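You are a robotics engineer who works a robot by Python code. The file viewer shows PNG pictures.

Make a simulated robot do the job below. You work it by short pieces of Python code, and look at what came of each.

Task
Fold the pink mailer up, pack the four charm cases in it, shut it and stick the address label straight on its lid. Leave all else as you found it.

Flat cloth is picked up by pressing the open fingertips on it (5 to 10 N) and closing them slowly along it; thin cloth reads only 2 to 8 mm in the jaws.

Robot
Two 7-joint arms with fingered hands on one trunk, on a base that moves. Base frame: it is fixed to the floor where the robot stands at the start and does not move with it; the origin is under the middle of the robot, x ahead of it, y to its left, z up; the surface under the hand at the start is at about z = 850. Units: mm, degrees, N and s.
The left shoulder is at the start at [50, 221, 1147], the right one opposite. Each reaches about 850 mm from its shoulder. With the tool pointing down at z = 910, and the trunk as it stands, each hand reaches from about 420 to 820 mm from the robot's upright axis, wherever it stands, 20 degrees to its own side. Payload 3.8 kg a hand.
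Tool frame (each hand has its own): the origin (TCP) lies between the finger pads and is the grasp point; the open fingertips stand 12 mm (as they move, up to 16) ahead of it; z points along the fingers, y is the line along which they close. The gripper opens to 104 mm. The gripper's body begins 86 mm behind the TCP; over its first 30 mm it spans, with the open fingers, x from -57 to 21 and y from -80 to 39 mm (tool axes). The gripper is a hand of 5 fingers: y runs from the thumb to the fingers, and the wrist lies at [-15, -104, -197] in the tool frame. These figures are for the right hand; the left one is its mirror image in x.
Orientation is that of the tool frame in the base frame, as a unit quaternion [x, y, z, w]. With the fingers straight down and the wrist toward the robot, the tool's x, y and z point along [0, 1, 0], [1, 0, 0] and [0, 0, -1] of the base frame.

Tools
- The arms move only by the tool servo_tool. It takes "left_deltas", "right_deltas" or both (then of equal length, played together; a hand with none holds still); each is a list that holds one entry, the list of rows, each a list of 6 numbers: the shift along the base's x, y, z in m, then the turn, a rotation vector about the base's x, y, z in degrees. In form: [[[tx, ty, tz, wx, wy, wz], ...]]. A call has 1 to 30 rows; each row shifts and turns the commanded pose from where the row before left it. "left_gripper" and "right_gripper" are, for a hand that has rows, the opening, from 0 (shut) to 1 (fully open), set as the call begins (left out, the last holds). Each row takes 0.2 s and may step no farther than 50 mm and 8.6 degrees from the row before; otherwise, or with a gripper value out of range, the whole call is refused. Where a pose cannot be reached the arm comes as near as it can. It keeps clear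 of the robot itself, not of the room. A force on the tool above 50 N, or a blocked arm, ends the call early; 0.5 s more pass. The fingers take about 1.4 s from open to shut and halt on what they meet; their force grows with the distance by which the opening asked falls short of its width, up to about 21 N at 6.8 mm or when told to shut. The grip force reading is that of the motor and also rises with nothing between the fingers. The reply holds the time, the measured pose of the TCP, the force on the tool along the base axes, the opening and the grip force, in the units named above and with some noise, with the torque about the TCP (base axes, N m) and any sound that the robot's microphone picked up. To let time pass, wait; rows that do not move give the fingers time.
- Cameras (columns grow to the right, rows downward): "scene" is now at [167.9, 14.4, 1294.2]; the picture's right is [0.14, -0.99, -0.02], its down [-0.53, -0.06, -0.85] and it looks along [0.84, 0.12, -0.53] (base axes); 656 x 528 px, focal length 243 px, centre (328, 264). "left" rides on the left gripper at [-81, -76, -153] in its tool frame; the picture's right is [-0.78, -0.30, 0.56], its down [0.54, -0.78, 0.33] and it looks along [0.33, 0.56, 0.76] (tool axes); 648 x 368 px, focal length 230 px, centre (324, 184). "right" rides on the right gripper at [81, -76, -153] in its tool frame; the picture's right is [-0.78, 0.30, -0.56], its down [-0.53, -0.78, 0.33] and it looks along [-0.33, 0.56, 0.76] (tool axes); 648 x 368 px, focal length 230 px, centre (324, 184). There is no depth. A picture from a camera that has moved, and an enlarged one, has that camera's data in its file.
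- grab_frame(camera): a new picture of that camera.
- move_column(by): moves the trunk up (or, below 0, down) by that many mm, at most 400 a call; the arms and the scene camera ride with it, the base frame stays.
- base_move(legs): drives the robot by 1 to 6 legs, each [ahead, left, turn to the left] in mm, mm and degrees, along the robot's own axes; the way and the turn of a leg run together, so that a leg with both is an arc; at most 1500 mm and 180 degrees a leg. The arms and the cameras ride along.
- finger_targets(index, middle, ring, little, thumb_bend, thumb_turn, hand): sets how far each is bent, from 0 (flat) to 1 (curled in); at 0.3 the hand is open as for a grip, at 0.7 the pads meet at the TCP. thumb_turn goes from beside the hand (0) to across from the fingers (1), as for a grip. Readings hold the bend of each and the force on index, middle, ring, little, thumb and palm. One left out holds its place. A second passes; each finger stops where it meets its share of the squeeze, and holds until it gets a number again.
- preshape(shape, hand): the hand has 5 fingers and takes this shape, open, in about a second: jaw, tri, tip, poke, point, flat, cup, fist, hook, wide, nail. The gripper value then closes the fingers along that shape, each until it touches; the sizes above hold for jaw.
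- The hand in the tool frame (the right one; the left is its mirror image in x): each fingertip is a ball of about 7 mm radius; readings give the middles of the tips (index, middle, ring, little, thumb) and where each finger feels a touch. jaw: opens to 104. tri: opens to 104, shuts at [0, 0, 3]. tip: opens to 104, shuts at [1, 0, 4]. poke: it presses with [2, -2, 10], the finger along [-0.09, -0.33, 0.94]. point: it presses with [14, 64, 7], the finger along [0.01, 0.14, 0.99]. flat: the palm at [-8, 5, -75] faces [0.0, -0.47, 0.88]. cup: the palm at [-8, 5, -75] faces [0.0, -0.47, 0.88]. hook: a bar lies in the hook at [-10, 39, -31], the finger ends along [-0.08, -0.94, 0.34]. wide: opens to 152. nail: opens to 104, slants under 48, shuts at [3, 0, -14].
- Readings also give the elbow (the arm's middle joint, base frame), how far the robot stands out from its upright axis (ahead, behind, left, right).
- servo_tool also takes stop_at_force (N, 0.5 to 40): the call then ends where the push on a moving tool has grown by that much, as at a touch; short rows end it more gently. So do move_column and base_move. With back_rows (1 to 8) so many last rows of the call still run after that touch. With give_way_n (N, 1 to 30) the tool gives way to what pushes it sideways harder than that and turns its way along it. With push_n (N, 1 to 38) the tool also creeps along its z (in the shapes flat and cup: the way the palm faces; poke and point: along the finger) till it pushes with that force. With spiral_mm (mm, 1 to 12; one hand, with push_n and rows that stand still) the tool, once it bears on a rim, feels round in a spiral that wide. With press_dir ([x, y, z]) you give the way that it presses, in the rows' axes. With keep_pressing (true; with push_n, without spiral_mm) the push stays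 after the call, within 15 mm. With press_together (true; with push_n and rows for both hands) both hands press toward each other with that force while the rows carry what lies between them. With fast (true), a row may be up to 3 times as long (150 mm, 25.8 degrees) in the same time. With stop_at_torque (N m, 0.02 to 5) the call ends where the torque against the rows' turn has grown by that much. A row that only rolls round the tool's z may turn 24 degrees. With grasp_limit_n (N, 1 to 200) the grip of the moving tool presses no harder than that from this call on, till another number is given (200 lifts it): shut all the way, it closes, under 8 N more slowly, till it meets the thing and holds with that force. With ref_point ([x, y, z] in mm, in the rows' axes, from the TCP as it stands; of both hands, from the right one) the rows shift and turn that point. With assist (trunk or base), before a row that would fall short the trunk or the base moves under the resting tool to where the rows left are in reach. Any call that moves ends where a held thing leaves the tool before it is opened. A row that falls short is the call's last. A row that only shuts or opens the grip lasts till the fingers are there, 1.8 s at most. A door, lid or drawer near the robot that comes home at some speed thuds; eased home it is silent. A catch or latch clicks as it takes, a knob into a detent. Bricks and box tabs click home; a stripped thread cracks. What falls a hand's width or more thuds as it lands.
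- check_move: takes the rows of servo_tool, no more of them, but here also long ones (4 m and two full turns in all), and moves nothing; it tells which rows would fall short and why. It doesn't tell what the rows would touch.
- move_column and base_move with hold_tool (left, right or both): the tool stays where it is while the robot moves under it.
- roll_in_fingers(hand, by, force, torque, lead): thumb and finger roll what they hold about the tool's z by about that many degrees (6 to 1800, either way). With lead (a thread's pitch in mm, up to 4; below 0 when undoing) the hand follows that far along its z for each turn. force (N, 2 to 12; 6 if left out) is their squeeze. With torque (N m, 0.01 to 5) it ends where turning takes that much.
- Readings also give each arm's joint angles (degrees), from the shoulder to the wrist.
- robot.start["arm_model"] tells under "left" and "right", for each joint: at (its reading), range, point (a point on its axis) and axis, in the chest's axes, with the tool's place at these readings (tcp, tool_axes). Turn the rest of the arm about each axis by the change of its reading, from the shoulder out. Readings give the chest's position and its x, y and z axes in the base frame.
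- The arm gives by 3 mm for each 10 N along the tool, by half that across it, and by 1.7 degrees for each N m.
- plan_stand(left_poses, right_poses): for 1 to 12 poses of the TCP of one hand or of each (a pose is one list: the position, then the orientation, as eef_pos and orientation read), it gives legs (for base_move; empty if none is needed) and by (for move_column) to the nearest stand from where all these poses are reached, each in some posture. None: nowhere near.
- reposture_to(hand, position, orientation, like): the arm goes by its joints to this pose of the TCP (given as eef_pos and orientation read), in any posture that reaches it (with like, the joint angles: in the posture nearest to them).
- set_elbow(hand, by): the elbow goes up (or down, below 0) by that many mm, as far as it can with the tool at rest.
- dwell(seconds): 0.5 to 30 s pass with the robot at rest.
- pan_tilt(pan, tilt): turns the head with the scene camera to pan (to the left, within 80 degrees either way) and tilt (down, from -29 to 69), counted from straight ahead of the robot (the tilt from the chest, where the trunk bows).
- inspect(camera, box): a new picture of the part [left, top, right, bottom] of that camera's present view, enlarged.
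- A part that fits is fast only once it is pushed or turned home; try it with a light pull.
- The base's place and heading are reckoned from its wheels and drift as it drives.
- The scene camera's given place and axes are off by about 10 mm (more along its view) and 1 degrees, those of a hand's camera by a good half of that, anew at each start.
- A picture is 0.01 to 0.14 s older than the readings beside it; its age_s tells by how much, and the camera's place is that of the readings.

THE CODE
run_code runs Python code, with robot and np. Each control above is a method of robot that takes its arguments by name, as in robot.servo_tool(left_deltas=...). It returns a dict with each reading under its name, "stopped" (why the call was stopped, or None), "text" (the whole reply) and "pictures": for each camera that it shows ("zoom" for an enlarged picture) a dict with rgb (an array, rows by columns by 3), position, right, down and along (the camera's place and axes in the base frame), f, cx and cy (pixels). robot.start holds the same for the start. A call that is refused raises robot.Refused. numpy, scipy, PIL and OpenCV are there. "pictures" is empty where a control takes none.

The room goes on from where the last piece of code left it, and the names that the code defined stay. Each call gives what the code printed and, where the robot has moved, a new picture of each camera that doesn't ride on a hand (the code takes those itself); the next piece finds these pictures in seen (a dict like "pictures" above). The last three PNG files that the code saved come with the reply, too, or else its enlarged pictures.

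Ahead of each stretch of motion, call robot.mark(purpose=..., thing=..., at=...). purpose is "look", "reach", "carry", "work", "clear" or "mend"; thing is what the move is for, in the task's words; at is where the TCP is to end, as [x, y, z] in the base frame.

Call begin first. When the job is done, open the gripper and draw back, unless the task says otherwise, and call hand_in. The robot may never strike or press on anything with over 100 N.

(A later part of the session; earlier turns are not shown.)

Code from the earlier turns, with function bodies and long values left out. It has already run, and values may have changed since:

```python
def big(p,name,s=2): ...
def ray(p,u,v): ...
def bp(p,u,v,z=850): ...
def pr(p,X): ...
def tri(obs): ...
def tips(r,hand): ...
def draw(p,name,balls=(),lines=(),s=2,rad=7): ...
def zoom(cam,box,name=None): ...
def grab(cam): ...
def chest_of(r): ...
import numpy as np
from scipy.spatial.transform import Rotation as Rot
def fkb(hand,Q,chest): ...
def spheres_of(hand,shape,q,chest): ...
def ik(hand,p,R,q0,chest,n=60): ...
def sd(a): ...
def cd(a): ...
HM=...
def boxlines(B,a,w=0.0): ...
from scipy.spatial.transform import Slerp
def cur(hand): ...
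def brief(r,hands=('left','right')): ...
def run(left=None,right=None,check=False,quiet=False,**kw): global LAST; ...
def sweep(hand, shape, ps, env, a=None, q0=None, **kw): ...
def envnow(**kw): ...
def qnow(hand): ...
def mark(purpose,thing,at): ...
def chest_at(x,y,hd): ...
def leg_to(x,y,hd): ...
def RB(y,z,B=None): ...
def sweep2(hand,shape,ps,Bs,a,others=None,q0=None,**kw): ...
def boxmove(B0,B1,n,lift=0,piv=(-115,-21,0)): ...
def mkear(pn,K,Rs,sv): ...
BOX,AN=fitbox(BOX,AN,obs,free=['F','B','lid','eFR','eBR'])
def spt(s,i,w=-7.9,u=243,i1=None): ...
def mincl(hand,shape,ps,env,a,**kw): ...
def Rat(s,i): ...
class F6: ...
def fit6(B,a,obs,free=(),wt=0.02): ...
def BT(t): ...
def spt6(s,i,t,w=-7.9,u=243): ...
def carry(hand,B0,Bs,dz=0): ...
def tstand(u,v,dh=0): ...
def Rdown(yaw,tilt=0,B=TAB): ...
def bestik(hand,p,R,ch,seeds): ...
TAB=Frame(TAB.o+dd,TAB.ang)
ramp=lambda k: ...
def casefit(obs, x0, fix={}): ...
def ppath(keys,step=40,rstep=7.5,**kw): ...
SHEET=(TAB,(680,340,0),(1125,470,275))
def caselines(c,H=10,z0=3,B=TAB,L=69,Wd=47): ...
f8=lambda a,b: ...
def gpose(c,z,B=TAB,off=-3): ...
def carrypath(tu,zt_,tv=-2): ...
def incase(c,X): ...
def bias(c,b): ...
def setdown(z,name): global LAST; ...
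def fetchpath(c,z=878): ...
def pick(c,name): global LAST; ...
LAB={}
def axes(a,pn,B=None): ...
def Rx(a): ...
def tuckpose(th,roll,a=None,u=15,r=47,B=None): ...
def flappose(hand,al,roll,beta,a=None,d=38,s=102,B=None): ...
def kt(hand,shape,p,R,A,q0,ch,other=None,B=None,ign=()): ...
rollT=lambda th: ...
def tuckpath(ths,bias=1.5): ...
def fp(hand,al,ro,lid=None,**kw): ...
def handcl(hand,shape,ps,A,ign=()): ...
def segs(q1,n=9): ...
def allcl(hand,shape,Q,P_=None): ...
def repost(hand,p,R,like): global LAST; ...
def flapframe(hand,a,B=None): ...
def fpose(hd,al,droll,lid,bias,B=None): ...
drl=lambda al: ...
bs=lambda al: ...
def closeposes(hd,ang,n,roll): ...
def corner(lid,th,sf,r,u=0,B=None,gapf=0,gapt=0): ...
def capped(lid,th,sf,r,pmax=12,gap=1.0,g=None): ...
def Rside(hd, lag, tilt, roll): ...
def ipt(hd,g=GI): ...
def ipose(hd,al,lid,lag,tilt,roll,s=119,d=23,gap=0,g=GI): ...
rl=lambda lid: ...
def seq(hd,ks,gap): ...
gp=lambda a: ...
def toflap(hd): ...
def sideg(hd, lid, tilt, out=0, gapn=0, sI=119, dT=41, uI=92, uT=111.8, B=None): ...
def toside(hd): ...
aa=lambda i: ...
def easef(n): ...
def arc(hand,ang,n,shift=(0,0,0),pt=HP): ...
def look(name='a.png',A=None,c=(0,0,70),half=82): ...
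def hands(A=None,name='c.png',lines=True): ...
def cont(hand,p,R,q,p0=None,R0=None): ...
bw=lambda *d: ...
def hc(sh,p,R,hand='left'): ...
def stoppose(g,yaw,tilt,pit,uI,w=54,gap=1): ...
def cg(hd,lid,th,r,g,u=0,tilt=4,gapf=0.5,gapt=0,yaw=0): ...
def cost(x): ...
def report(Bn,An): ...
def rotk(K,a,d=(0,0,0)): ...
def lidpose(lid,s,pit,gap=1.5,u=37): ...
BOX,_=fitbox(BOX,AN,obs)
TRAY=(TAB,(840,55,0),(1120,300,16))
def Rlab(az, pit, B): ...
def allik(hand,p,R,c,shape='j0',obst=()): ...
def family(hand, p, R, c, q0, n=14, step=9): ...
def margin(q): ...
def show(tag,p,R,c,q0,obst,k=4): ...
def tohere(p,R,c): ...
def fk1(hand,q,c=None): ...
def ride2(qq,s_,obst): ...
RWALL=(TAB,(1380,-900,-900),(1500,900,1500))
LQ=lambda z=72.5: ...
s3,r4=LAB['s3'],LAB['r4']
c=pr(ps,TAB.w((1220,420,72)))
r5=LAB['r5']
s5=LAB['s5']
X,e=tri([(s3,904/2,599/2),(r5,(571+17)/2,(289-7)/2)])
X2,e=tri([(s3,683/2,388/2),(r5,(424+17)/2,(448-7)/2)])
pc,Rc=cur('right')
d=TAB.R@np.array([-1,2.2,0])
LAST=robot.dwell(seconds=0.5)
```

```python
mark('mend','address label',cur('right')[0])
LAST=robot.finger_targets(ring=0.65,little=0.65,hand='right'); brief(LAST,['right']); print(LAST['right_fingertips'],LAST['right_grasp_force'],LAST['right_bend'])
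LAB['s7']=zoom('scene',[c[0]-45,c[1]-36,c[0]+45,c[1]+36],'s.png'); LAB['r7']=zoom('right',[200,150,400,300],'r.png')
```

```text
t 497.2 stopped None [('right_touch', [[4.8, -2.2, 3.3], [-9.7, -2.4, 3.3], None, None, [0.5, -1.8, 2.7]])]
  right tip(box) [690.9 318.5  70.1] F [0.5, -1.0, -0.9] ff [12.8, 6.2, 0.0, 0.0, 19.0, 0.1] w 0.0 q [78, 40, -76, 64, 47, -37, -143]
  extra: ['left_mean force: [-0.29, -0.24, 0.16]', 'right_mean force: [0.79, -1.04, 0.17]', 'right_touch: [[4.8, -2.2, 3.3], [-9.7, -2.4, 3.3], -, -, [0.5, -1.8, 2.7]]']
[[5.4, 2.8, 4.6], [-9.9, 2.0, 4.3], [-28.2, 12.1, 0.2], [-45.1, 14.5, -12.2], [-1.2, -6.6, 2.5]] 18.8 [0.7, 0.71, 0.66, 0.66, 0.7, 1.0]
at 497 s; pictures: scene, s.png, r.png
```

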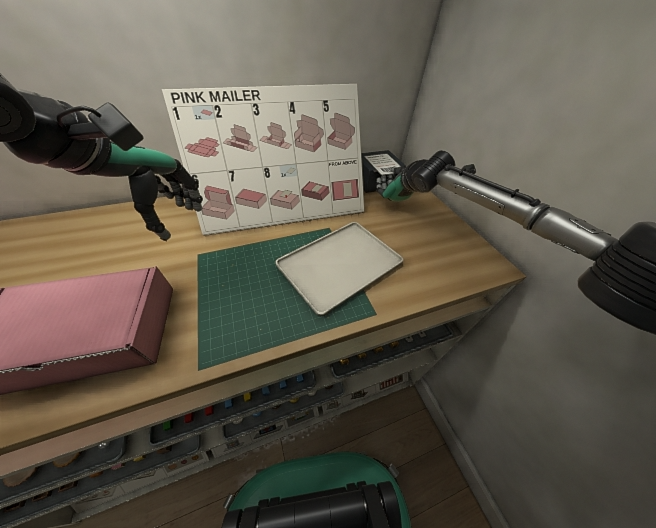

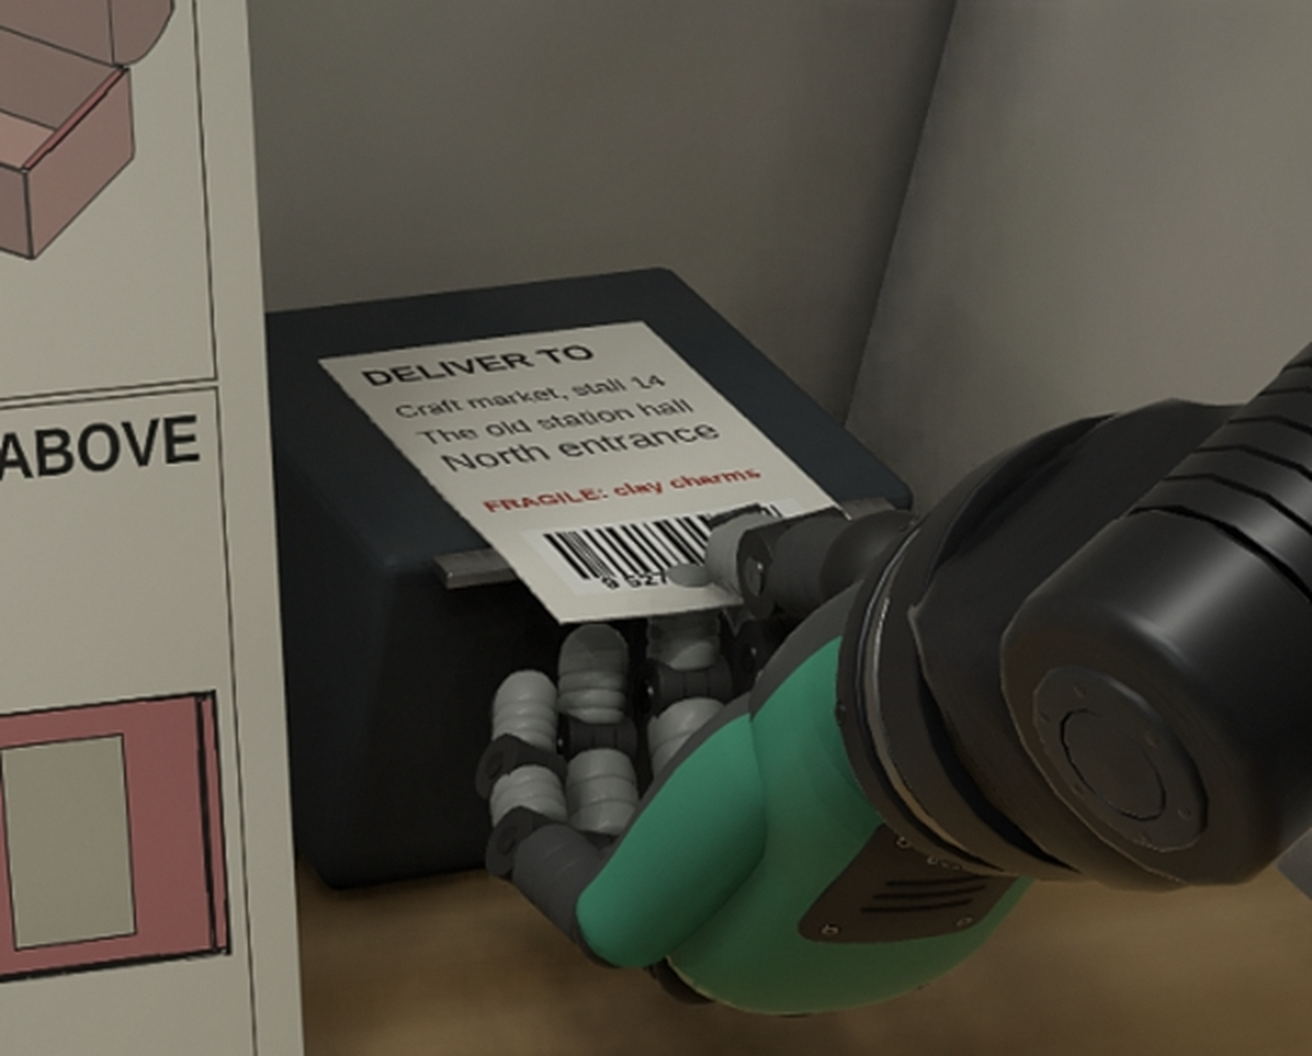

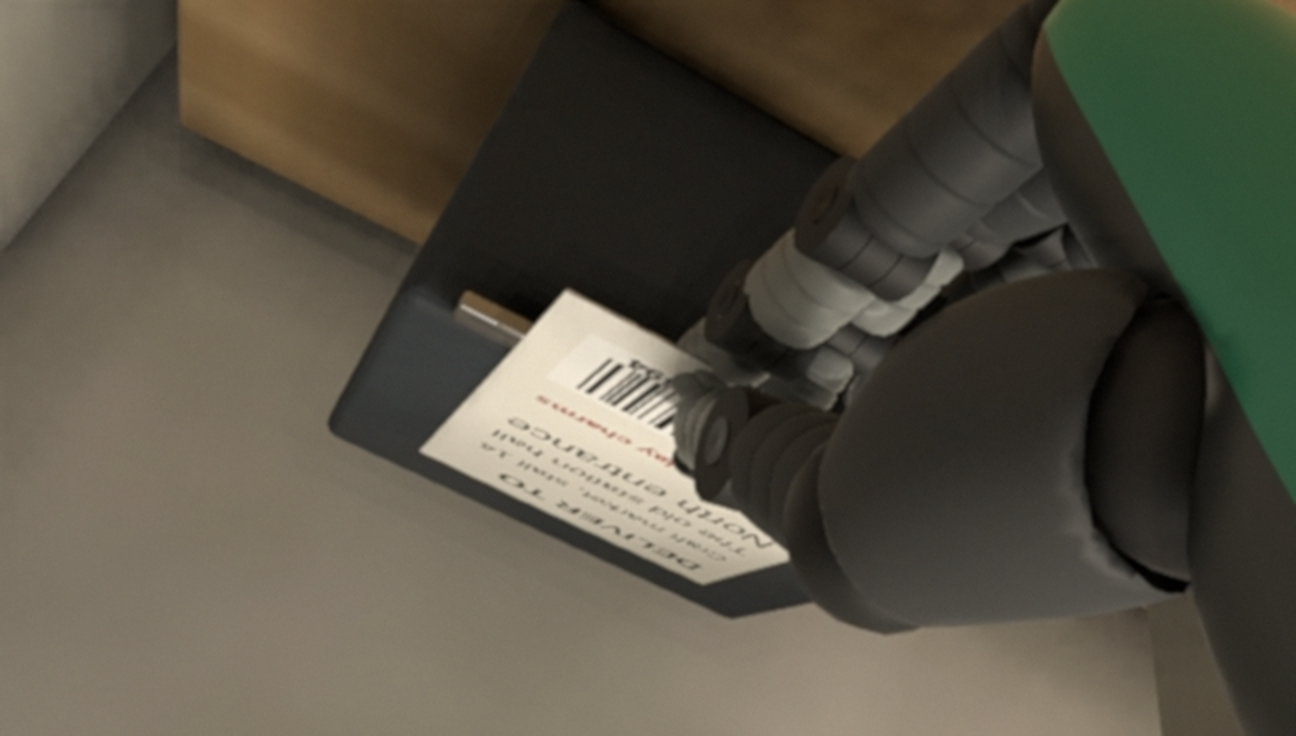

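```python
pc,Rc=cur('right'); PIN=np.array([0,-2,4.]); P0=pc+Rc@PIN; R0_=Rc.copy()
def labpose(dv,dw,pit):
    R=Rot.from_rotvec(np.radians(-pit)*TAB.R[:,0]).as_matrix()@R0_; return P0+TAB.R@np.array([0,dv,dw])-R@PIN,R
psR=[labpose(*a) for a in ((-0.3,3,1.5),(-0.6,7,4),(-0.8,11.5,6.5),(-0.5,16,9),(0,20.5,11),(0.8,25,13),(1.6,29.5,15))]
mark('work','address label',psR[-1][0])
run(None,psR,stop_at_force=5); print(LAST['right_fingertips'])
LAB['s8']=zoom('scene',[c[0]-45,c[1]-42,c[0]+45,c[1]+30],'s.png'); LAB['r8']=zoom('right',[200,130,400,280],'r.png')
```

```text
t 499.2 stopped None [('right_touch', [[4.8, -1.6, 3.8], [-10.5, -2.1, 3.0], None, None, [0.6, -2.1, 3.2]])]
  left tip(box) [205.9 130.6 146.2] F [-0.3, -0.1, 0.2] ff [0.0, 0.0, 0.0, 0.0, 0.0, 0.0] w 63.5 q [83, 61, -64, 114, 72, -72, 32]
  right tip(box) [690.3 318.1  99.2] F [0.2, 0.0, -0.1] ff [13.0, 6.3, 0.0, 0.1, 19.2, 0.0] w 0.0 q [87, 34, -75, 54, 62, -56, -159]
  extra: ['right_touch: [[4.8, -1.6, 3.8], [-10.5, -2.1, 3.0], -, -, [0.6, -2.1, 3.2]]', "right joints allow a turn about the tool's z of: [230.0, -140.0]"]
[[5.4, 2.8, 4.6], [-9.9, 2.0, 4.3], [-28.2, 12.1, 0.2], [-45.1, 14.5, -12.2], [-1.2, -6.6, 2.5]]
at 499 s; pictures: scene, s.png, r.png
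```

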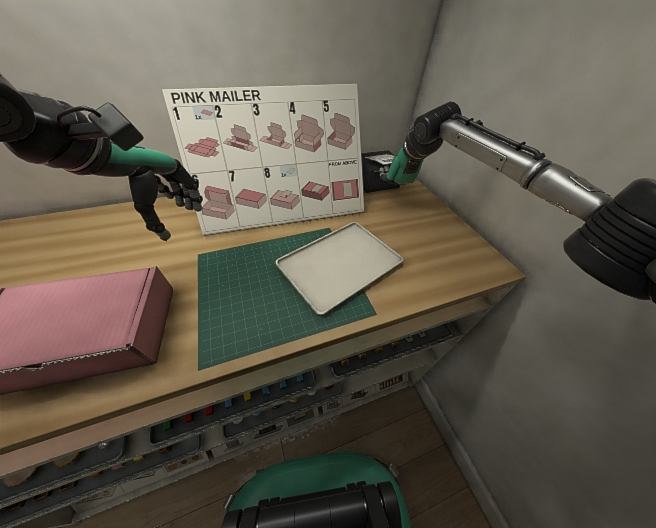

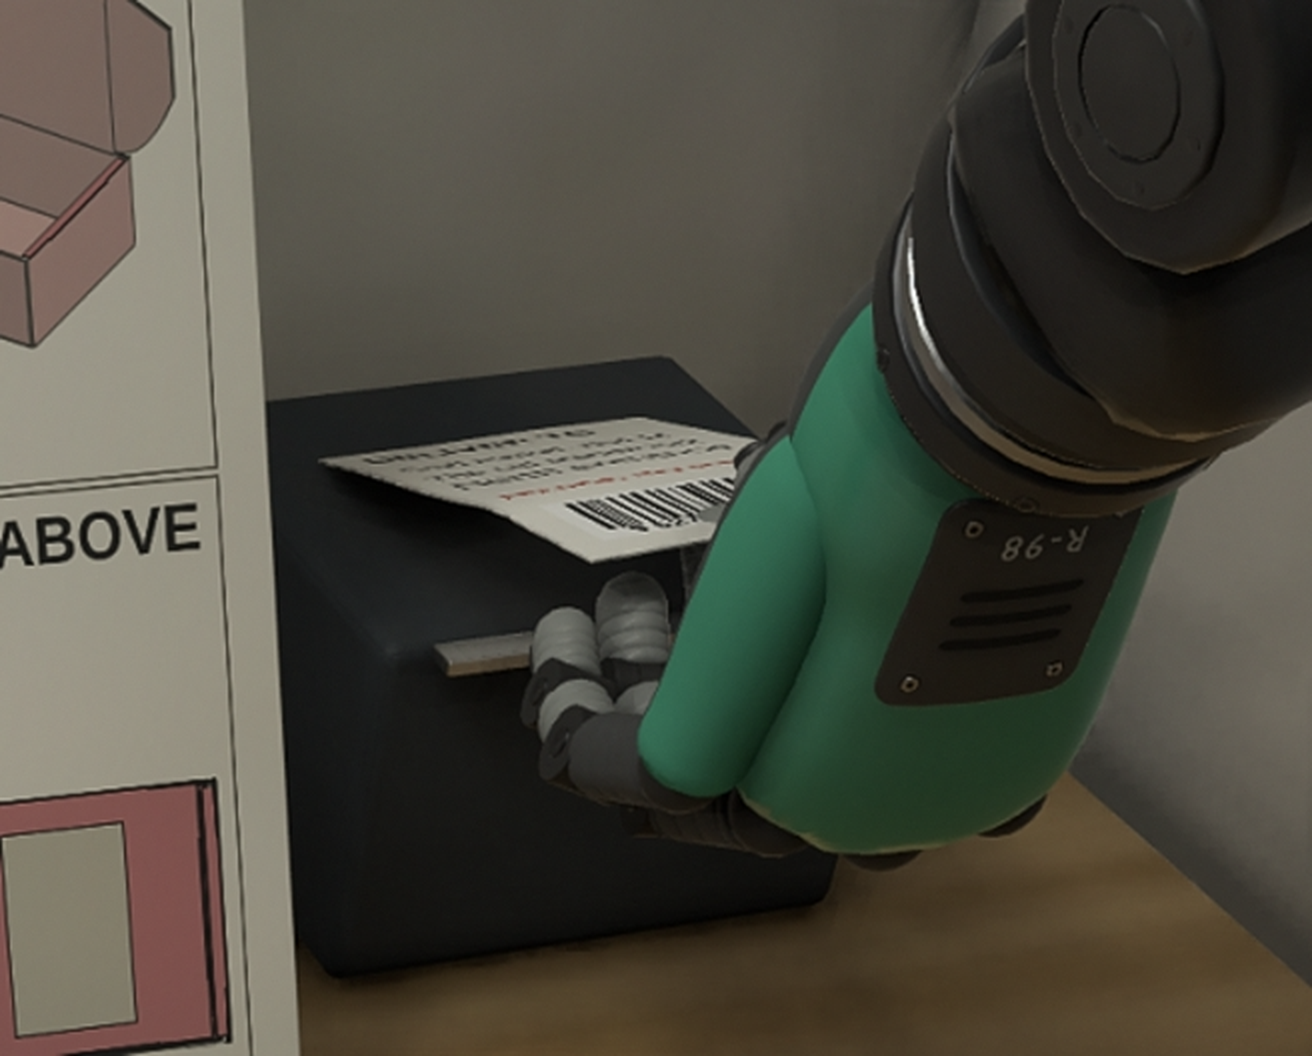

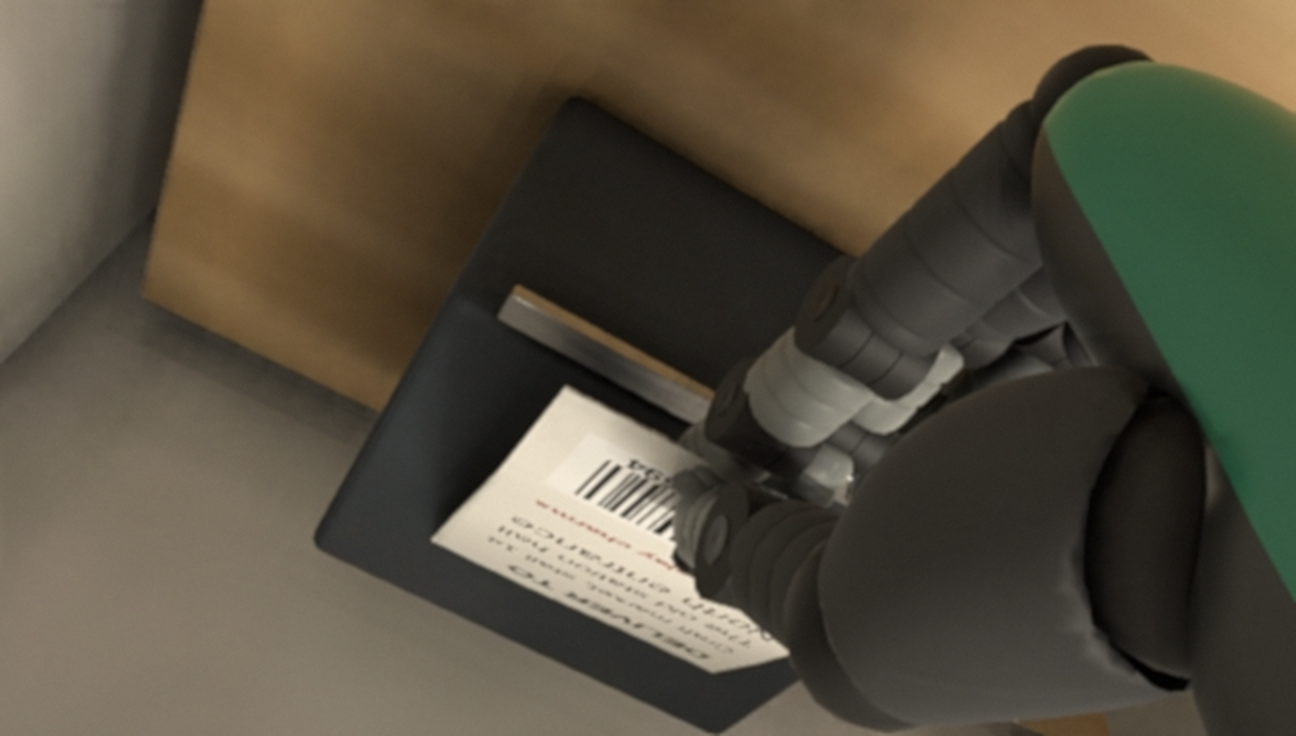

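```python
ch=chest_of(LAST); AZL=-8.9; UL=19; WL=68.85
def laypose(pit,h,v=-50.5,u=UL+3,B=None,az=None):
    B=B or BOX; R=Rot.from_rotvec(np.radians(-pit)*B.R[:,0]).as_matrix()@Rlab(AZL if az is None else az,0,B); return B.w((u,v,WL+h))-R@PIN,R
def thumbpt(g): return np.array([0.5,-8-52*g,3.5])
def RL(yaw,pit,roll,B=None):
    M=Rot.from_euler('z',-yaw,degrees=True).as_matrix()@Rot.from_euler('x',pit,degrees=True).as_matrix(); return RB(M@[0,1,0],M@[sd(roll),0,-cd(roll)],B)
print(handcl('right','j0',[laypose(15,30)],AN),handcl('right','j0',[laypose(20,27)],AN))
out=[]
for stn in ((520,-410,0),(470,-400,-8)):
    cL=chest_at(*tstand(*stn)); pa,Ra=laypose(16,29); qa,e=ik('right',pa,Ra,np.array([95,20,-92,108,48,-92,-80.]),cL); 
    pb,Rb=laypose(16,-26,v=-88); qb,e2=ik('right',pb,Rb,qa,cL); print(stn,np.round(qa),e,np.round(qb),e2)
    Oa=spheres_of('right','j0',qa,cL); Ob=spheres_of('right','j15',qb,cL); SHL=fkb('left',np.array([qnow('left')]),cL)[2][0,1]
    for tipn,g,pits in (('thumb',0.3,(15,25,35)),('thumb',0.6,(15,25,35)),('index',0.3,(-15,-25))):
      pt=thumbpt(g) if tipn=='thumb' else ipt('left',g); sh='j%d'%(g*100)
      for yaw in (0,20,40,55,70,85):
        for pit in pits:
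          for roll in (-15,0,20,40):
            R=RL(yaw,pit,roll); p1=BOX.w((UL,46,WL+9))-R@pt
            if np.linalg.norm(p1+R@[15,-104,-197]-SHL)>595: continue
            S=HM[sh].copy(); S[:,0]*=-1; far=np.linalg.norm(S[:,:3]-pt,axis=1)>16; low=((S[:,:3]@R.T+p1)[:,2]-S[:,3])[far].min()-850.9-WL
            if low<5: continue
            cl=[]
            for P_,O in (((UL,46),Oa),((UL+26,-50),Ob),((UL-26,-50),Ob)):
                X=S[:,:3]@R.T+BOX.w((*P_,WL+9))-R@pt; cl.append(((np.linalg.norm(X[:,None]-O[None,:,:3],axis=-1)-O[:,3]).min(1)-S[:,3]).min())
            out.append((round(min(cl)),stn,tipn,g,yaw,pit,roll,round(low),np.round(cl).tolist(),p1,R,cL,Oa))
out.sort(key=lambda x:-x[0])
for o_ in out[:14]:
    ch_=ch; ch=o_[-2]; q=cont('left',o_[-4],o_[-3],qnow('left')); ch=ch_
    print(o_[:9],kt('left','j30',o_[-4],o_[-3],AN,q,o_[-2],o_[-1],ign=('lid','B','tuck','F','fL','fR','tR','iR','sR','tL','iL','sL','eBR','eBL'))[1])
```

```text
[('F', (5.6, 0)), ('lid', (12.4, 0)), ('tuck', (12.4, 0)), ('base', (71.4, 0)), ('table', (71.5, 0))] [('F', (5.9, 0)), ('lid', (12.3, 0)), ('tuck', (12.3, 0)), ('fR', (71.8, 0)), ('table', (72.0, 0))]
(520, -410, 0) [  86.   16.  -87.  109.   43. -104.  -80.] 3.3045958724631773e-13 [  77.   16.  -90.  112.   34. -106.  -76.] 2.935877427817869e-13
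(470, -400, -8) [  83.   17.  -85.  112.   40. -103.  -86.] 3.548340694220207e-13 [  73.   17.  -88.  116.   30. -104.  -84.] 2.740027195960469e-13
(31, (520, -410, 0), 'thumb', 0.6, 40, 25, 40, 11, [83.0, 31.0, 32.0]) [68, 17, -49, 54, 114, -58, -34] e0 base:75 table:76 eFL:86 other:88
(31, (470, -400, -8), 'thumb', 0.6, 40, 25, 40, 11, [83.0, 31.0, 32.0]) [62, 26, -46, 69, 109, -50, -25] e0 base:75 table:76 eFL:86 other:88
(31, (470, -400, -8), 'thumb', 0.6, 55, 35, 40, 10, [83.0, 31.0, 32.0]) [66, 18, -45, 50, 125, -67, -51] e0 base:77 table:79 other:88 eFL:91
(30, (520, -410, 0), 'thumb', 0.6, 40, 15, 20, 12, [78.0, 30.0, 32.0]) [72, 21, -56, 70, 86, -53, -10] e0 base:71 table:73 other:79 eFR:99
(30, (520, -410, 0), 'thumb', 0.6, 40, 35, 40, 10, [81.0, 30.0, 32.0]) [64, 19, -46, 57, 122, -55, -46] e0 eFL:70 base:77 table:79 other:85
(30, (520, -410, 0), 'thumb', 0.6, 55, 15, 20, 12, [81.0, 30.0, 32.0]) [76, 14, -55, 55, 99, -64, -33] e0 base:71 table:73 other:85 eFR:91
(30, (520, -410, 0), 'thumb', 0.6, 85, 35, 0, 13, [76.0, 30.0, 32.0]) [70, 16, -50, 55, 118, -68, -74] e0 other:76 base:76 eFR:78 table:78
(30, (470, -400, -8), 'thumb', 0.3, 55, 25, 40, 5, [83.0, 30.0, 32.0]) [68, 19, -47, 51, 118, -69, -41] e0 base:68 table:70 other:83 eFR:92
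(30, (470, -400, -8), 'thumb', 0.3, 70, 25, 20, 12, [82.0, 30.0, 32.0]) [69, 21, -49, 59, 110, -68, -48] e0 base:67 table:69 eFR:82 other:82
(30, (470, -400, -8), 'thumb', 0.3, 85, 25, 0, 13, [77.0, 30.0, 33.0]) [68, 25, -50, 70, 105, -64, -58] e0 base:67 table:69 eFR:73 other:77
(30, (470, -400, -8), 'thumb', 0.6, 40, 15, 20, 12, [78.0, 30.0, 32.0]) [67, 28, -53, 80, 77, -52, 2] e0 base:71 table:73 other:79 eFR:99
(30, (470, -400, -8), 'thumb', 0.6, 40, 35, 40, 10, [81.0, 30.0, 32.0]) [56, 27, -43, 72, 117, -46, -38] e0 eFL:70 base:77 table:79 other:85
(30, (470, -400, -8), 'thumb', 0.6, 55, 15, 20, 12, [81.0, 30.0, 32.0]) [71, 23, -53, 68, 93, -60, -22] e0 base:71 table:73 other:85 eFR:91
(30, (470, -400, -8), 'thumb', 0.6, 55, 25, 40, 11, [83.0, 30.0, 32.0]) [70, 17, -47, 47, 117, -69, -41] e0 base:75 table:76 other:90 eFR:95
at 499 s; pictures: none, as the robot has not moved
```

```python
STL=tstand(490,-425,-4); cL=chest_at(*STL)
# label as spheres in the tool frame
La=np.radians(-AZL); ev=np.array([-np.sin(La),0,np.cos(La)]); eu=np.array([np.cos(La),0,np.sin(La)])
print(TAB.R.T@(R0_@ev),TAB.R.T@(R0_@eu))
LS=np.array([[*(PIN+eu*(a-3)+ev*b+[0,b*0.12,0]),4] for a in (-38,0,38) for b in (-9,30,70,106)])
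HM['lab']=np.r_[LS,HM['j0']]
pHv,RHv=laypose(10,62,v=-68); pH,RH=tohere(pHv,RHv,cL); print(TAB.l(pH))
pc,Rc=cur('right'); sl=Slerp([0,1],Rot.from_matrix([Rc,RH])); S=lambda f:sl(f).as_matrix()
keysR=[(pc,Rc),(TAB.w((1219,378,122)),S(0.1)),(TAB.w((1200,300,136)),S(0.25)),(TAB.w((1150,222,136)),S(0.45)),(TAB.w((1040,170,134)),S(0.75)),(pH,RH)]
psR=ppath(keysR,step=[12,28,34,36,34]); print(len(psR))
GT=0.62; RT=RL(40,15,20); pT=lambda u,v,h: BOX.w((u,v,WL+9+h))-RT@thumbpt(GT)
pLh,RLh=tohere(pT(-70,35,55),RT,cL); print(TAB.l(pLh))
psL=ppath([cur('left'),(pLh,RLh)],step=20,n=len(psR))
qsL=sweep('left','j60',psL,envnow(obst=[SHEET]),AN)
qs=sweep2('right','lab',psR[1:],[BOX],AN,others=[spheres_of('left','j60',q,ch) for q in qsL],obst=[SHEET,RWALL,TRAY]); print(np.round(qs[::3]).astype(int))
run(psL,psR,check=True)
ride2({'left':(qsL[-1],'j60'),'right':(qs[-1],'lab')},STL,[SHEET,RWALL,TRAY]); print(leg_to(*STL))
```

```text
[ 0.  1. -0.] [ 1. -0.  0.]
[874.9 165.7 130.5]
18
[839.9 314.1 147.5]
left sweep 18 [('o0', (-43.3, 17)), ('-ikerr', (-0.0, 17)), ('F', (72.3, 15)), ('lid', (78.3, 15)), ('tuck', (78.3, 15)), ('sR', (84.0, 0))] q end [70, 29, -42, 74, 85, -64, -11]
right 17 [('-ikerr', (-0.0, 16)), ('o0', (3.8, 6)), ('other', (49.1, 16)), ('o1', (67.4, 6)), ('table', (73.5, 0))] [75, 15, -77, 114, 27, -111, -91]
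[[  86   35  -72   58   60  -59 -157]
 [  78   47  -63   83   52  -68 -146]
 [  65   56  -54  110   44  -78 -132]
 [  58   50  -51  125   34  -93 -119]
 [  63   34  -62  125   26 -106 -107]
 [  73   18  -74  116   26 -112  -94]]
rows 18 max step {'left': (np.float64(9.8), np.float64(2.0)), 'right': (np.float64(34.9), np.float64(1.1))}
['every row is in reach']
left [('o0', -43), ('B', 54), ('lid', 54), ('sR', 61), ('eBR', 62)] tip end [503.4 236.2 152.8]
right [('B', 27), ('lid', 27), ('sR', 28), ('tR', 28), ('F', 29)] tip end [531.   73.7 123. ]
[-139.25336169044246, 270.85783858572074, 7.3999999999999995]
at 499 s; pictures: scene
```

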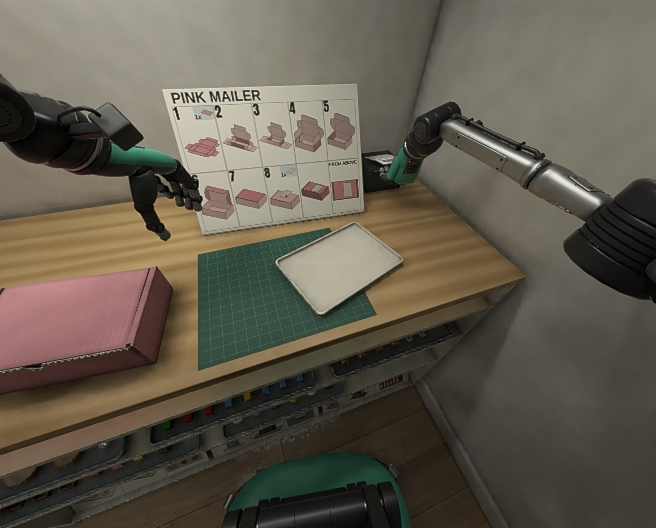

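```python
keysR=[(pc,Rc),(TAB.w((1219,378,122)),S(0.1)),(TAB.w((1206,300,136)),S(0.25)),(TAB.w((1176,218,138)),S(0.45)),(TAB.w((1070,168,138)),S(0.72)),(pH+[0,0,6],RH)]
psR=ppath(keysR,step=[12,28,32,36,34]); print(len(psR))
qs=sweep2('right','lab',psR[1:],[BOX],AN,others=[spheres_of('left','j60',qnow('left'),ch)],obst=[SHEET,RWALL,TRAY])
ex=[tohere(*k,cL) for k in (laypose(16,45),laypose(16,29),laypose(16,29,v=-85),laypose(12,-26,v=-88))]
run(None,psR+ex,check=True)
ride2({'left':(qnow('left'),'j60'),'right':(qs[-1],'lab')},STL,[SHEET,RWALL,TRAY])
```

```text
19
right 18 [('-ikerr', (-0.0, 17)), ('o0', (22.6, 7)), ('other', (54.9, 17)), ('o1', (59.0, 7)), ('table', (73.3, 0))] [76, 15, -76, 114, 28, -112, -91]
rows 23 max step {'right': (np.float64(55.4), np.float64(6.0))}
['every row is in reach']
left [('o0', 51), ('B', 65), ('lid', 65), ('sL', 65), ('tL', 65)] tip end [368.7 143.3 142.7]
right [('B', 33), ('lid', 33), ('sR', 33), ('tR', 33), ('F', 35)] tip end [531.   73.7 129. ]
at 499 s; pictures: scene
```

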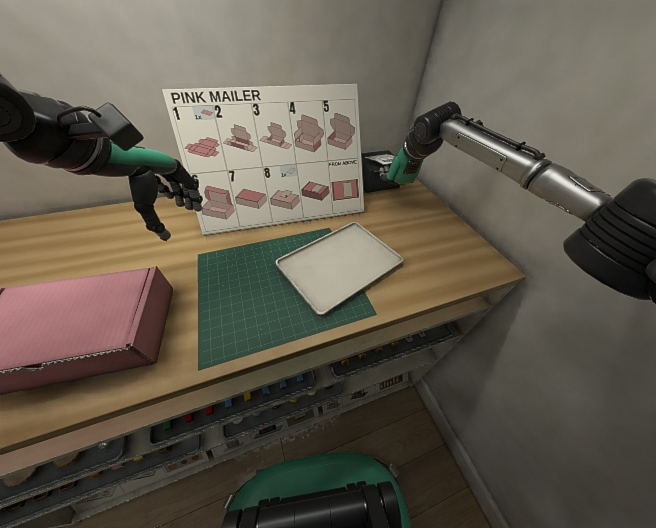

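```python
keysR=[(pc,Rc),(TAB.w((1219,382,130)),S(0.15)),(TAB.w((1206,302,148)),S(0.3)),(TAB.w((1176,218,148)),S(0.5)),(TAB.w((1070,168,143)),S(0.75)),(pH+[0,0,6],RH)]
psR=ppath(keysR,step=[12,26,30,34,32])
mark('carry','address label',laypose(16,29)[0])
run(None,psR); ch=chest_of(LAST)
ps=grab('scene'); c=pr(ps,cur('right')[0]+cur('right')[1]@(ev*50)); LAB['s9']=zoom('scene',[c[0]-70,c[1]-56,c[0]+70,c[1]+56],'s.png'); LAB['r9']=zoom('right',[200,130,400,280],'r.png'); LAB['l9']=grab('left'); big(LAB['l9'],'l.png')
```

```text
t 503.7 stopped None [('right_touch', [[4.9, -1.5, 4.0], [-10.1, -2.5, 2.6], None, None, [0.0, -2.0, 2.9]])]
  left tip(box) [205.9 130.7 146.3] F [0.4, -0.2, 0.1] ff [0.1, 0.0, 0.0, 0.0, 0.0, 0.1] w 63.5 q [83, 61, -64, 114, 71, -72, 32]
  right tip(box) [367.2  58.2 133.1] F [-1.1, -0.3, 0.8] ff [12.5, 6.3, 0.0, 0.0, 19.2, 0.0] w 0.0 q [85, 17, -83, 114, 37, -107, -85]
  extra: ['right_touch: [[4.9, -1.5, 4.0], [-10.1, -2.5, 2.6], -, -, [0.0, -2.0, 2.9]]', "right joints allow a turn about the tool's z of: [240.0, -90.0]"]
at 504 s; pictures: scene, s.png, r.png, l.png
```

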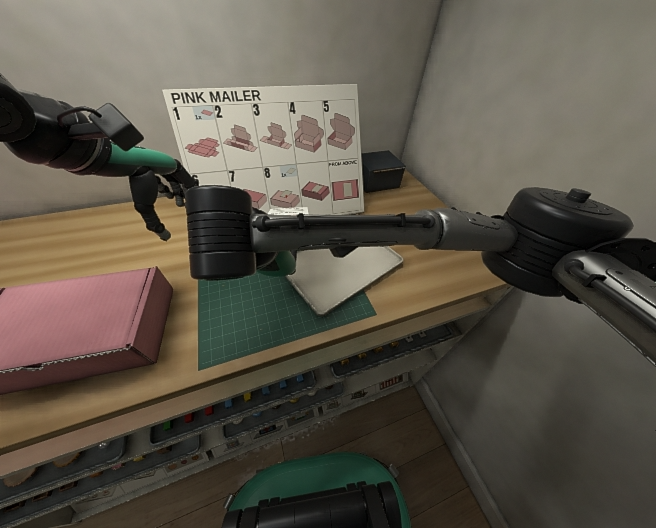

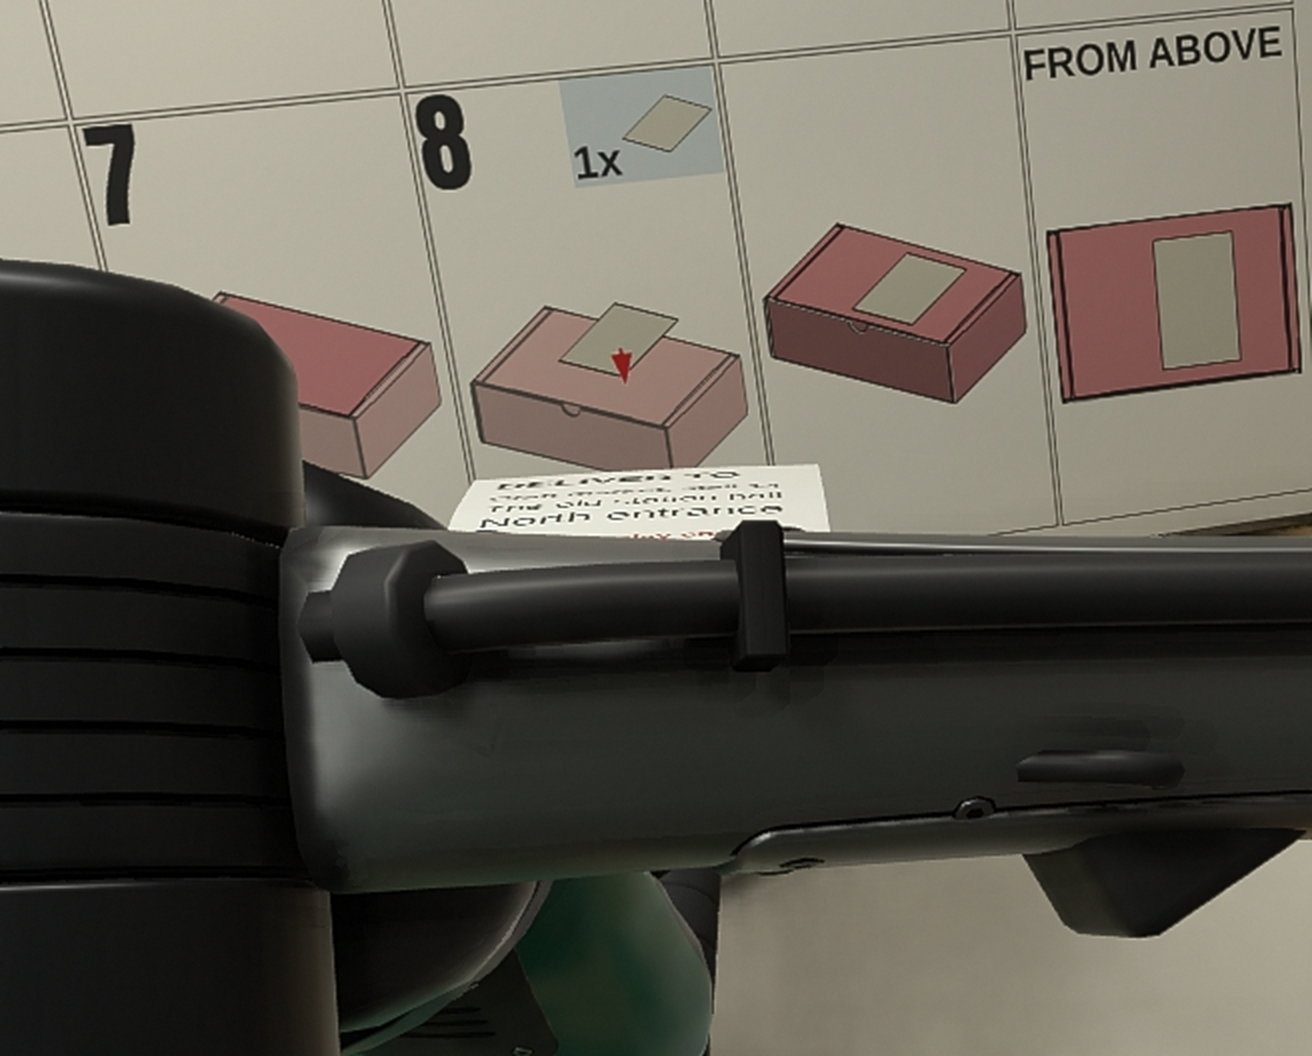

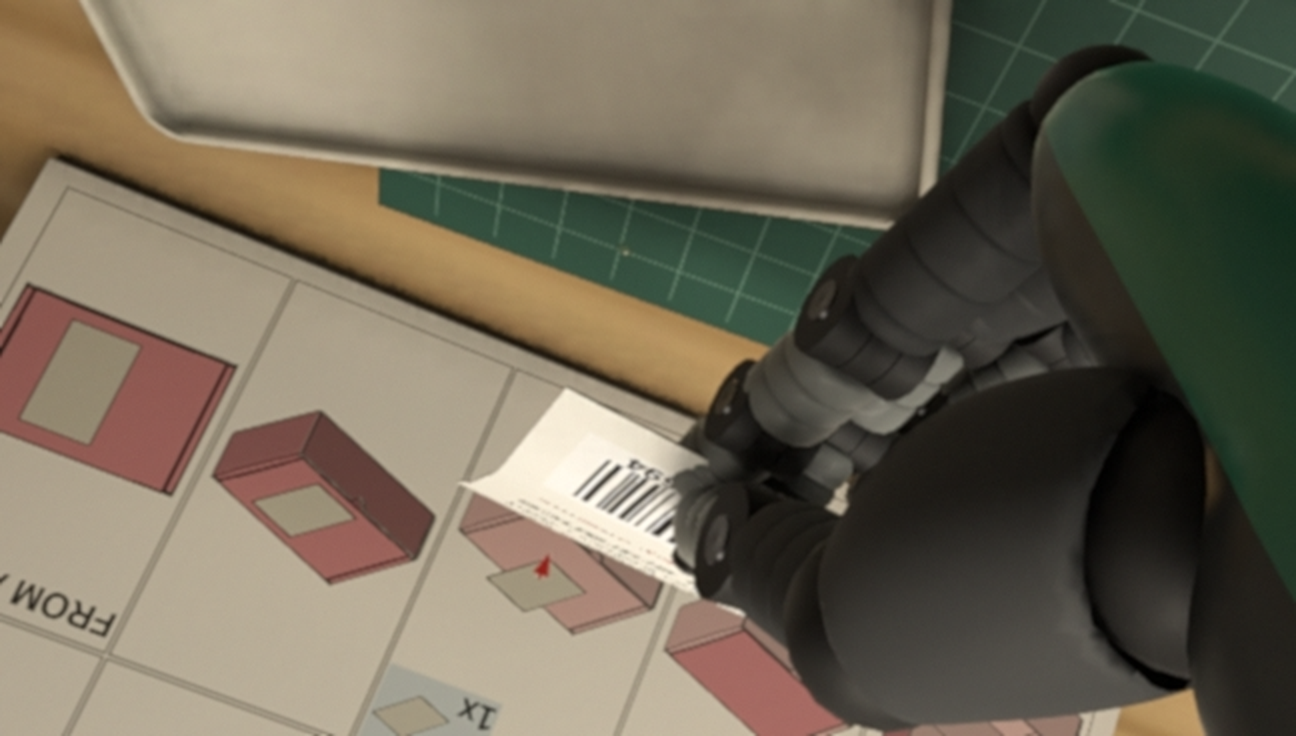

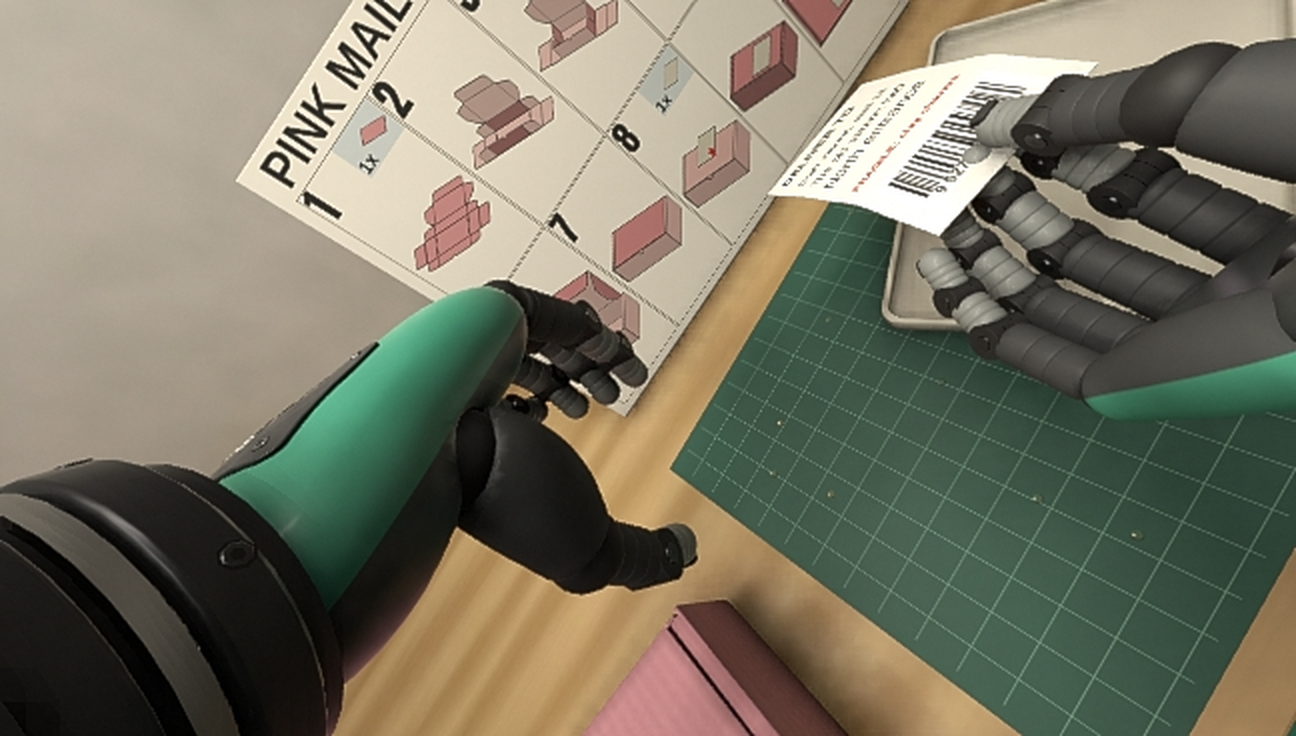

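```python
LAB['l10']=zoom('left',[370,10,570,135]); draw(LAB['l10'],'l.png',balls=tips(LAST,'right'))
LAB['r10']=zoom('right',[255,195,365,260]); draw(LAB['r10'],'r.png',balls=tips(LAST,'right')); PR10=cur('right')
```

```text
at 504 s; pictures: l.png, r.png
```

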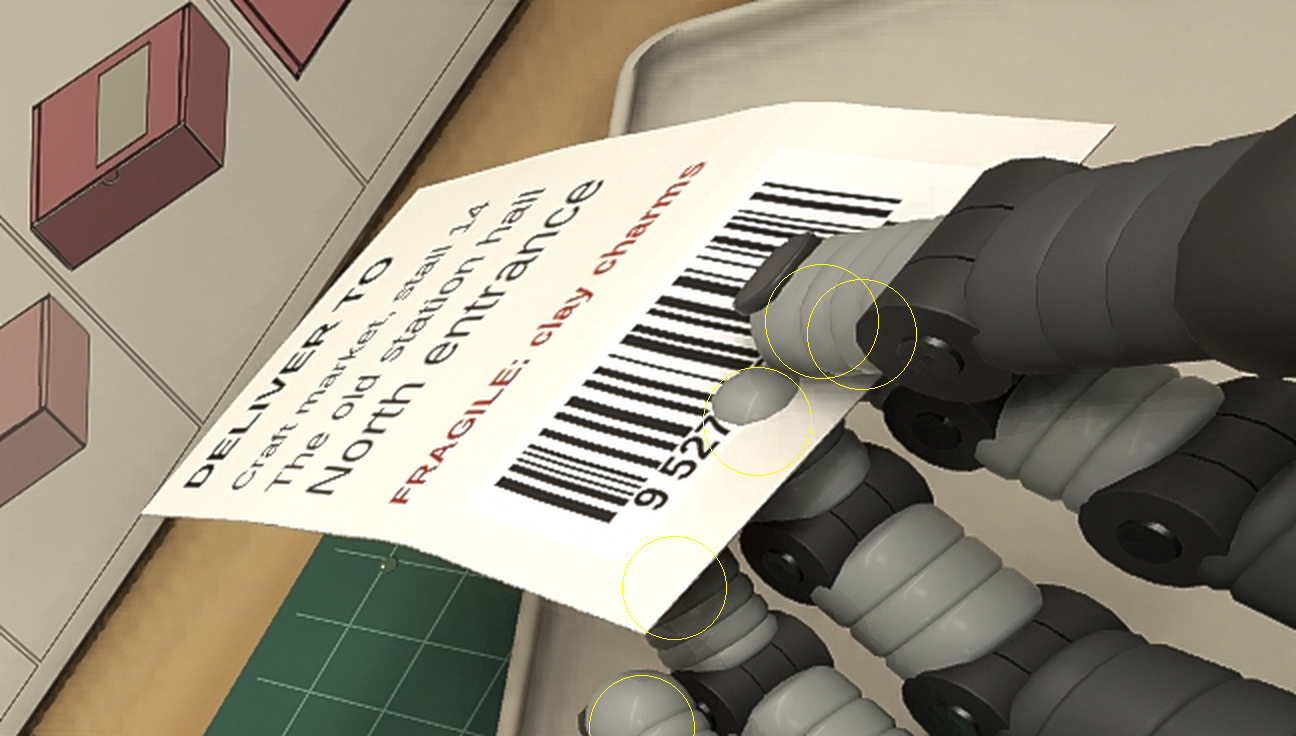

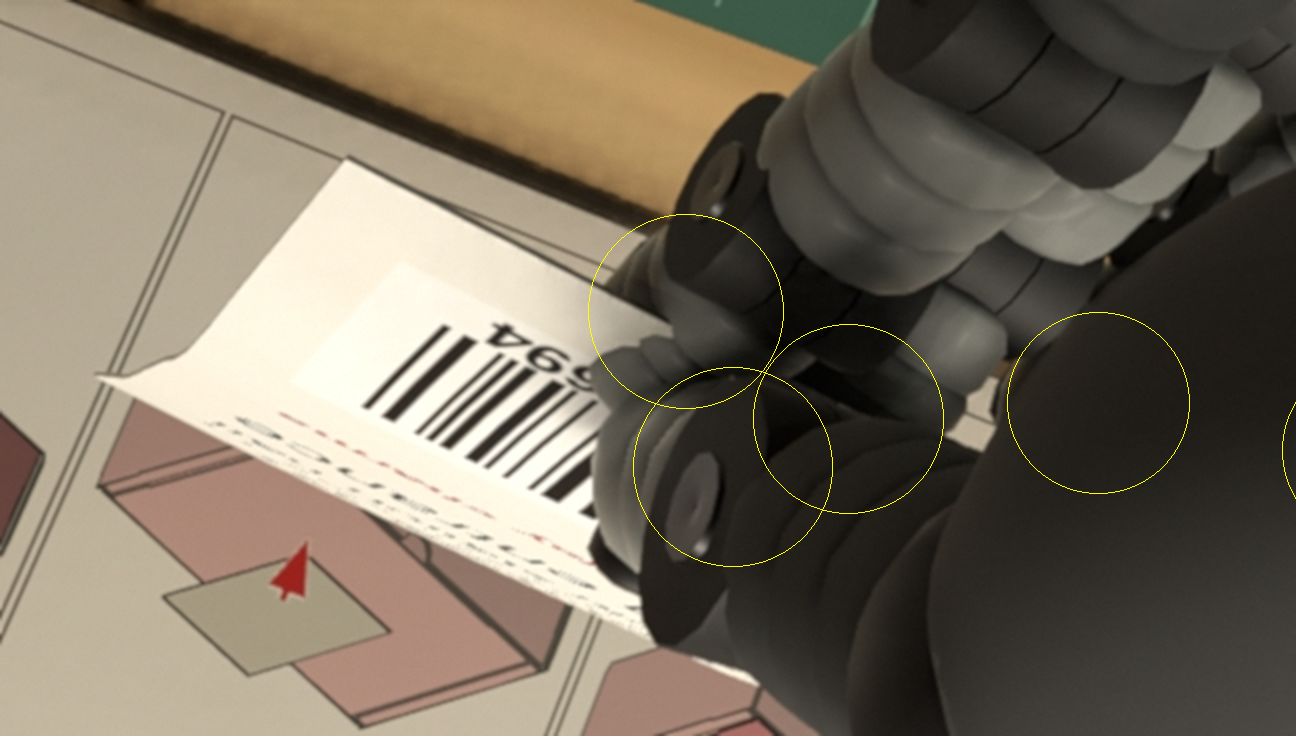

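```python
l10,r10,s9=LAB['l10'],LAB['r10'],LAB['s9']; pc,Rc=PR10
def show_(nm,obs):
    X,e=tri([(p,x/2,y/2) for p,x,y in obs]); T=Rc.T@(X-pc)-PIN; print(nm,TAB.l(X),'across %.1f along %.1f down %.1f'%(T@eu,T@ev,T[1]),np.round(e,1)); return X
FR=show_('FR',[(l10,420,188),(s9,818,464)]); show_('FR',[(l10,420,188),(r10,94+18,376)]); FL=show_('FL',[(l10,141,514),(s9,472,480)])
NR=show_('NR',[(l10,1115,124),(r10,346+18,158)])
print(np.linalg.norm(FR-FL))
o,d=ray(l10,647/2,634/2); 
for t in (150,160,170,180,190,200):
    X=o+d*t; T=Rc.T@(X-pc)-PIN; print(t,np.round([T@eu,T@ev,T[1]],1),round(np.linalg.norm(X-NR),1))
```

```text
FR [930.9 257.9 105.5] across 33.9 along 101.5 down 15.8 [0.2 0.2]
FR [928.6 256.3 107.5] across 31.9 along 99.0 down 14.2 [0.5 0.5]
FL [856.6 275.  104.6] across -42.4 along 101.6 down 16.8 [0.3 0.3]
NR [905.6 154.1 140.7] across 32.5 along -9.8 down -0.4 [0.1 0.1]
76.24425898135867
150 [-66.6 -37.8 -41.1] 110.7
160 [-62.4 -32.7 -33.5] 103.1
170 [-58.1 -27.7 -26. ] 95.9
180 [-53.9 -22.7 -18.4] 89.3
190 [-49.7 -17.7 -10.9] 83.3
200 [-45.5 -12.7  -3.3] 78.2
at 504 s; pictures: none, as the robot has not moved
```

```python
ride2({'left':(qnow('left'),'j60'),'right':(qnow('right'),'lab')},STL,[SHEET,RWALL,TRAY])
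mark('carry','address label',pHv)
LAST=robot.base_move(legs=[leg_to(*STL)]); brief(LAST); ch=chest_of(LAST); print(LAST['robot x, y, heading'],STL)
zs=look(half=100); pl,prr=hands(); draw(zs,'a.png',lines=boxlines(BOX,AN)); draw(pl,'l.png',lines=boxlines(BOX,AN)); draw(prr,'r.png',lines=boxlines(BOX,AN))
```

```text
left [('o0', 51), ('sL', 65), ('tL', 65), ('iL', 65), ('B', 66)] tip end [368.4 143.6 143. ]
right [('B', 34), ('lid', 34), ('sR', 34), ('tR', 35), ('iR', 36)] tip end [531.   75.7 130.3]
t 506.1 stopped None [('right_touch', [[4.9, -1.5, 4.4], [-9.8, -1.6, 2.4], None, None, [0.1, -2.1, 3.2]])]
  left tip(box) [-144.7  -15.9  145.9] F [-0.1, 0.0, 0.6] ff [0.1, 0.1, 0.1, 0.0, 0.0, 0.1] w 63.5 q [83, 61, -64, 114, 72, -72, 32]
  right tip(box) [ 23.8 -66.7 134.4] F [0.1, 0.2, 0.4] ff [12.5, 6.3, 0.0, 0.0, 19.3, 0.0] w 0.0 q [85, 17, -83, 114, 37, -108, -84]
  extra: ['right_touch: [[4.9, -1.5, 4.4], [-9.8, -1.6, 2.4], -, -, [0.1, -2.1, 3.2]]']
[-62.4, 192.4, 2.4] (np.float64(-63.14480138766612), np.float64(192.14957222620262), 2.0999999999999996)
at 506 s; pictures: scene, a.png, l.png, r.png
```

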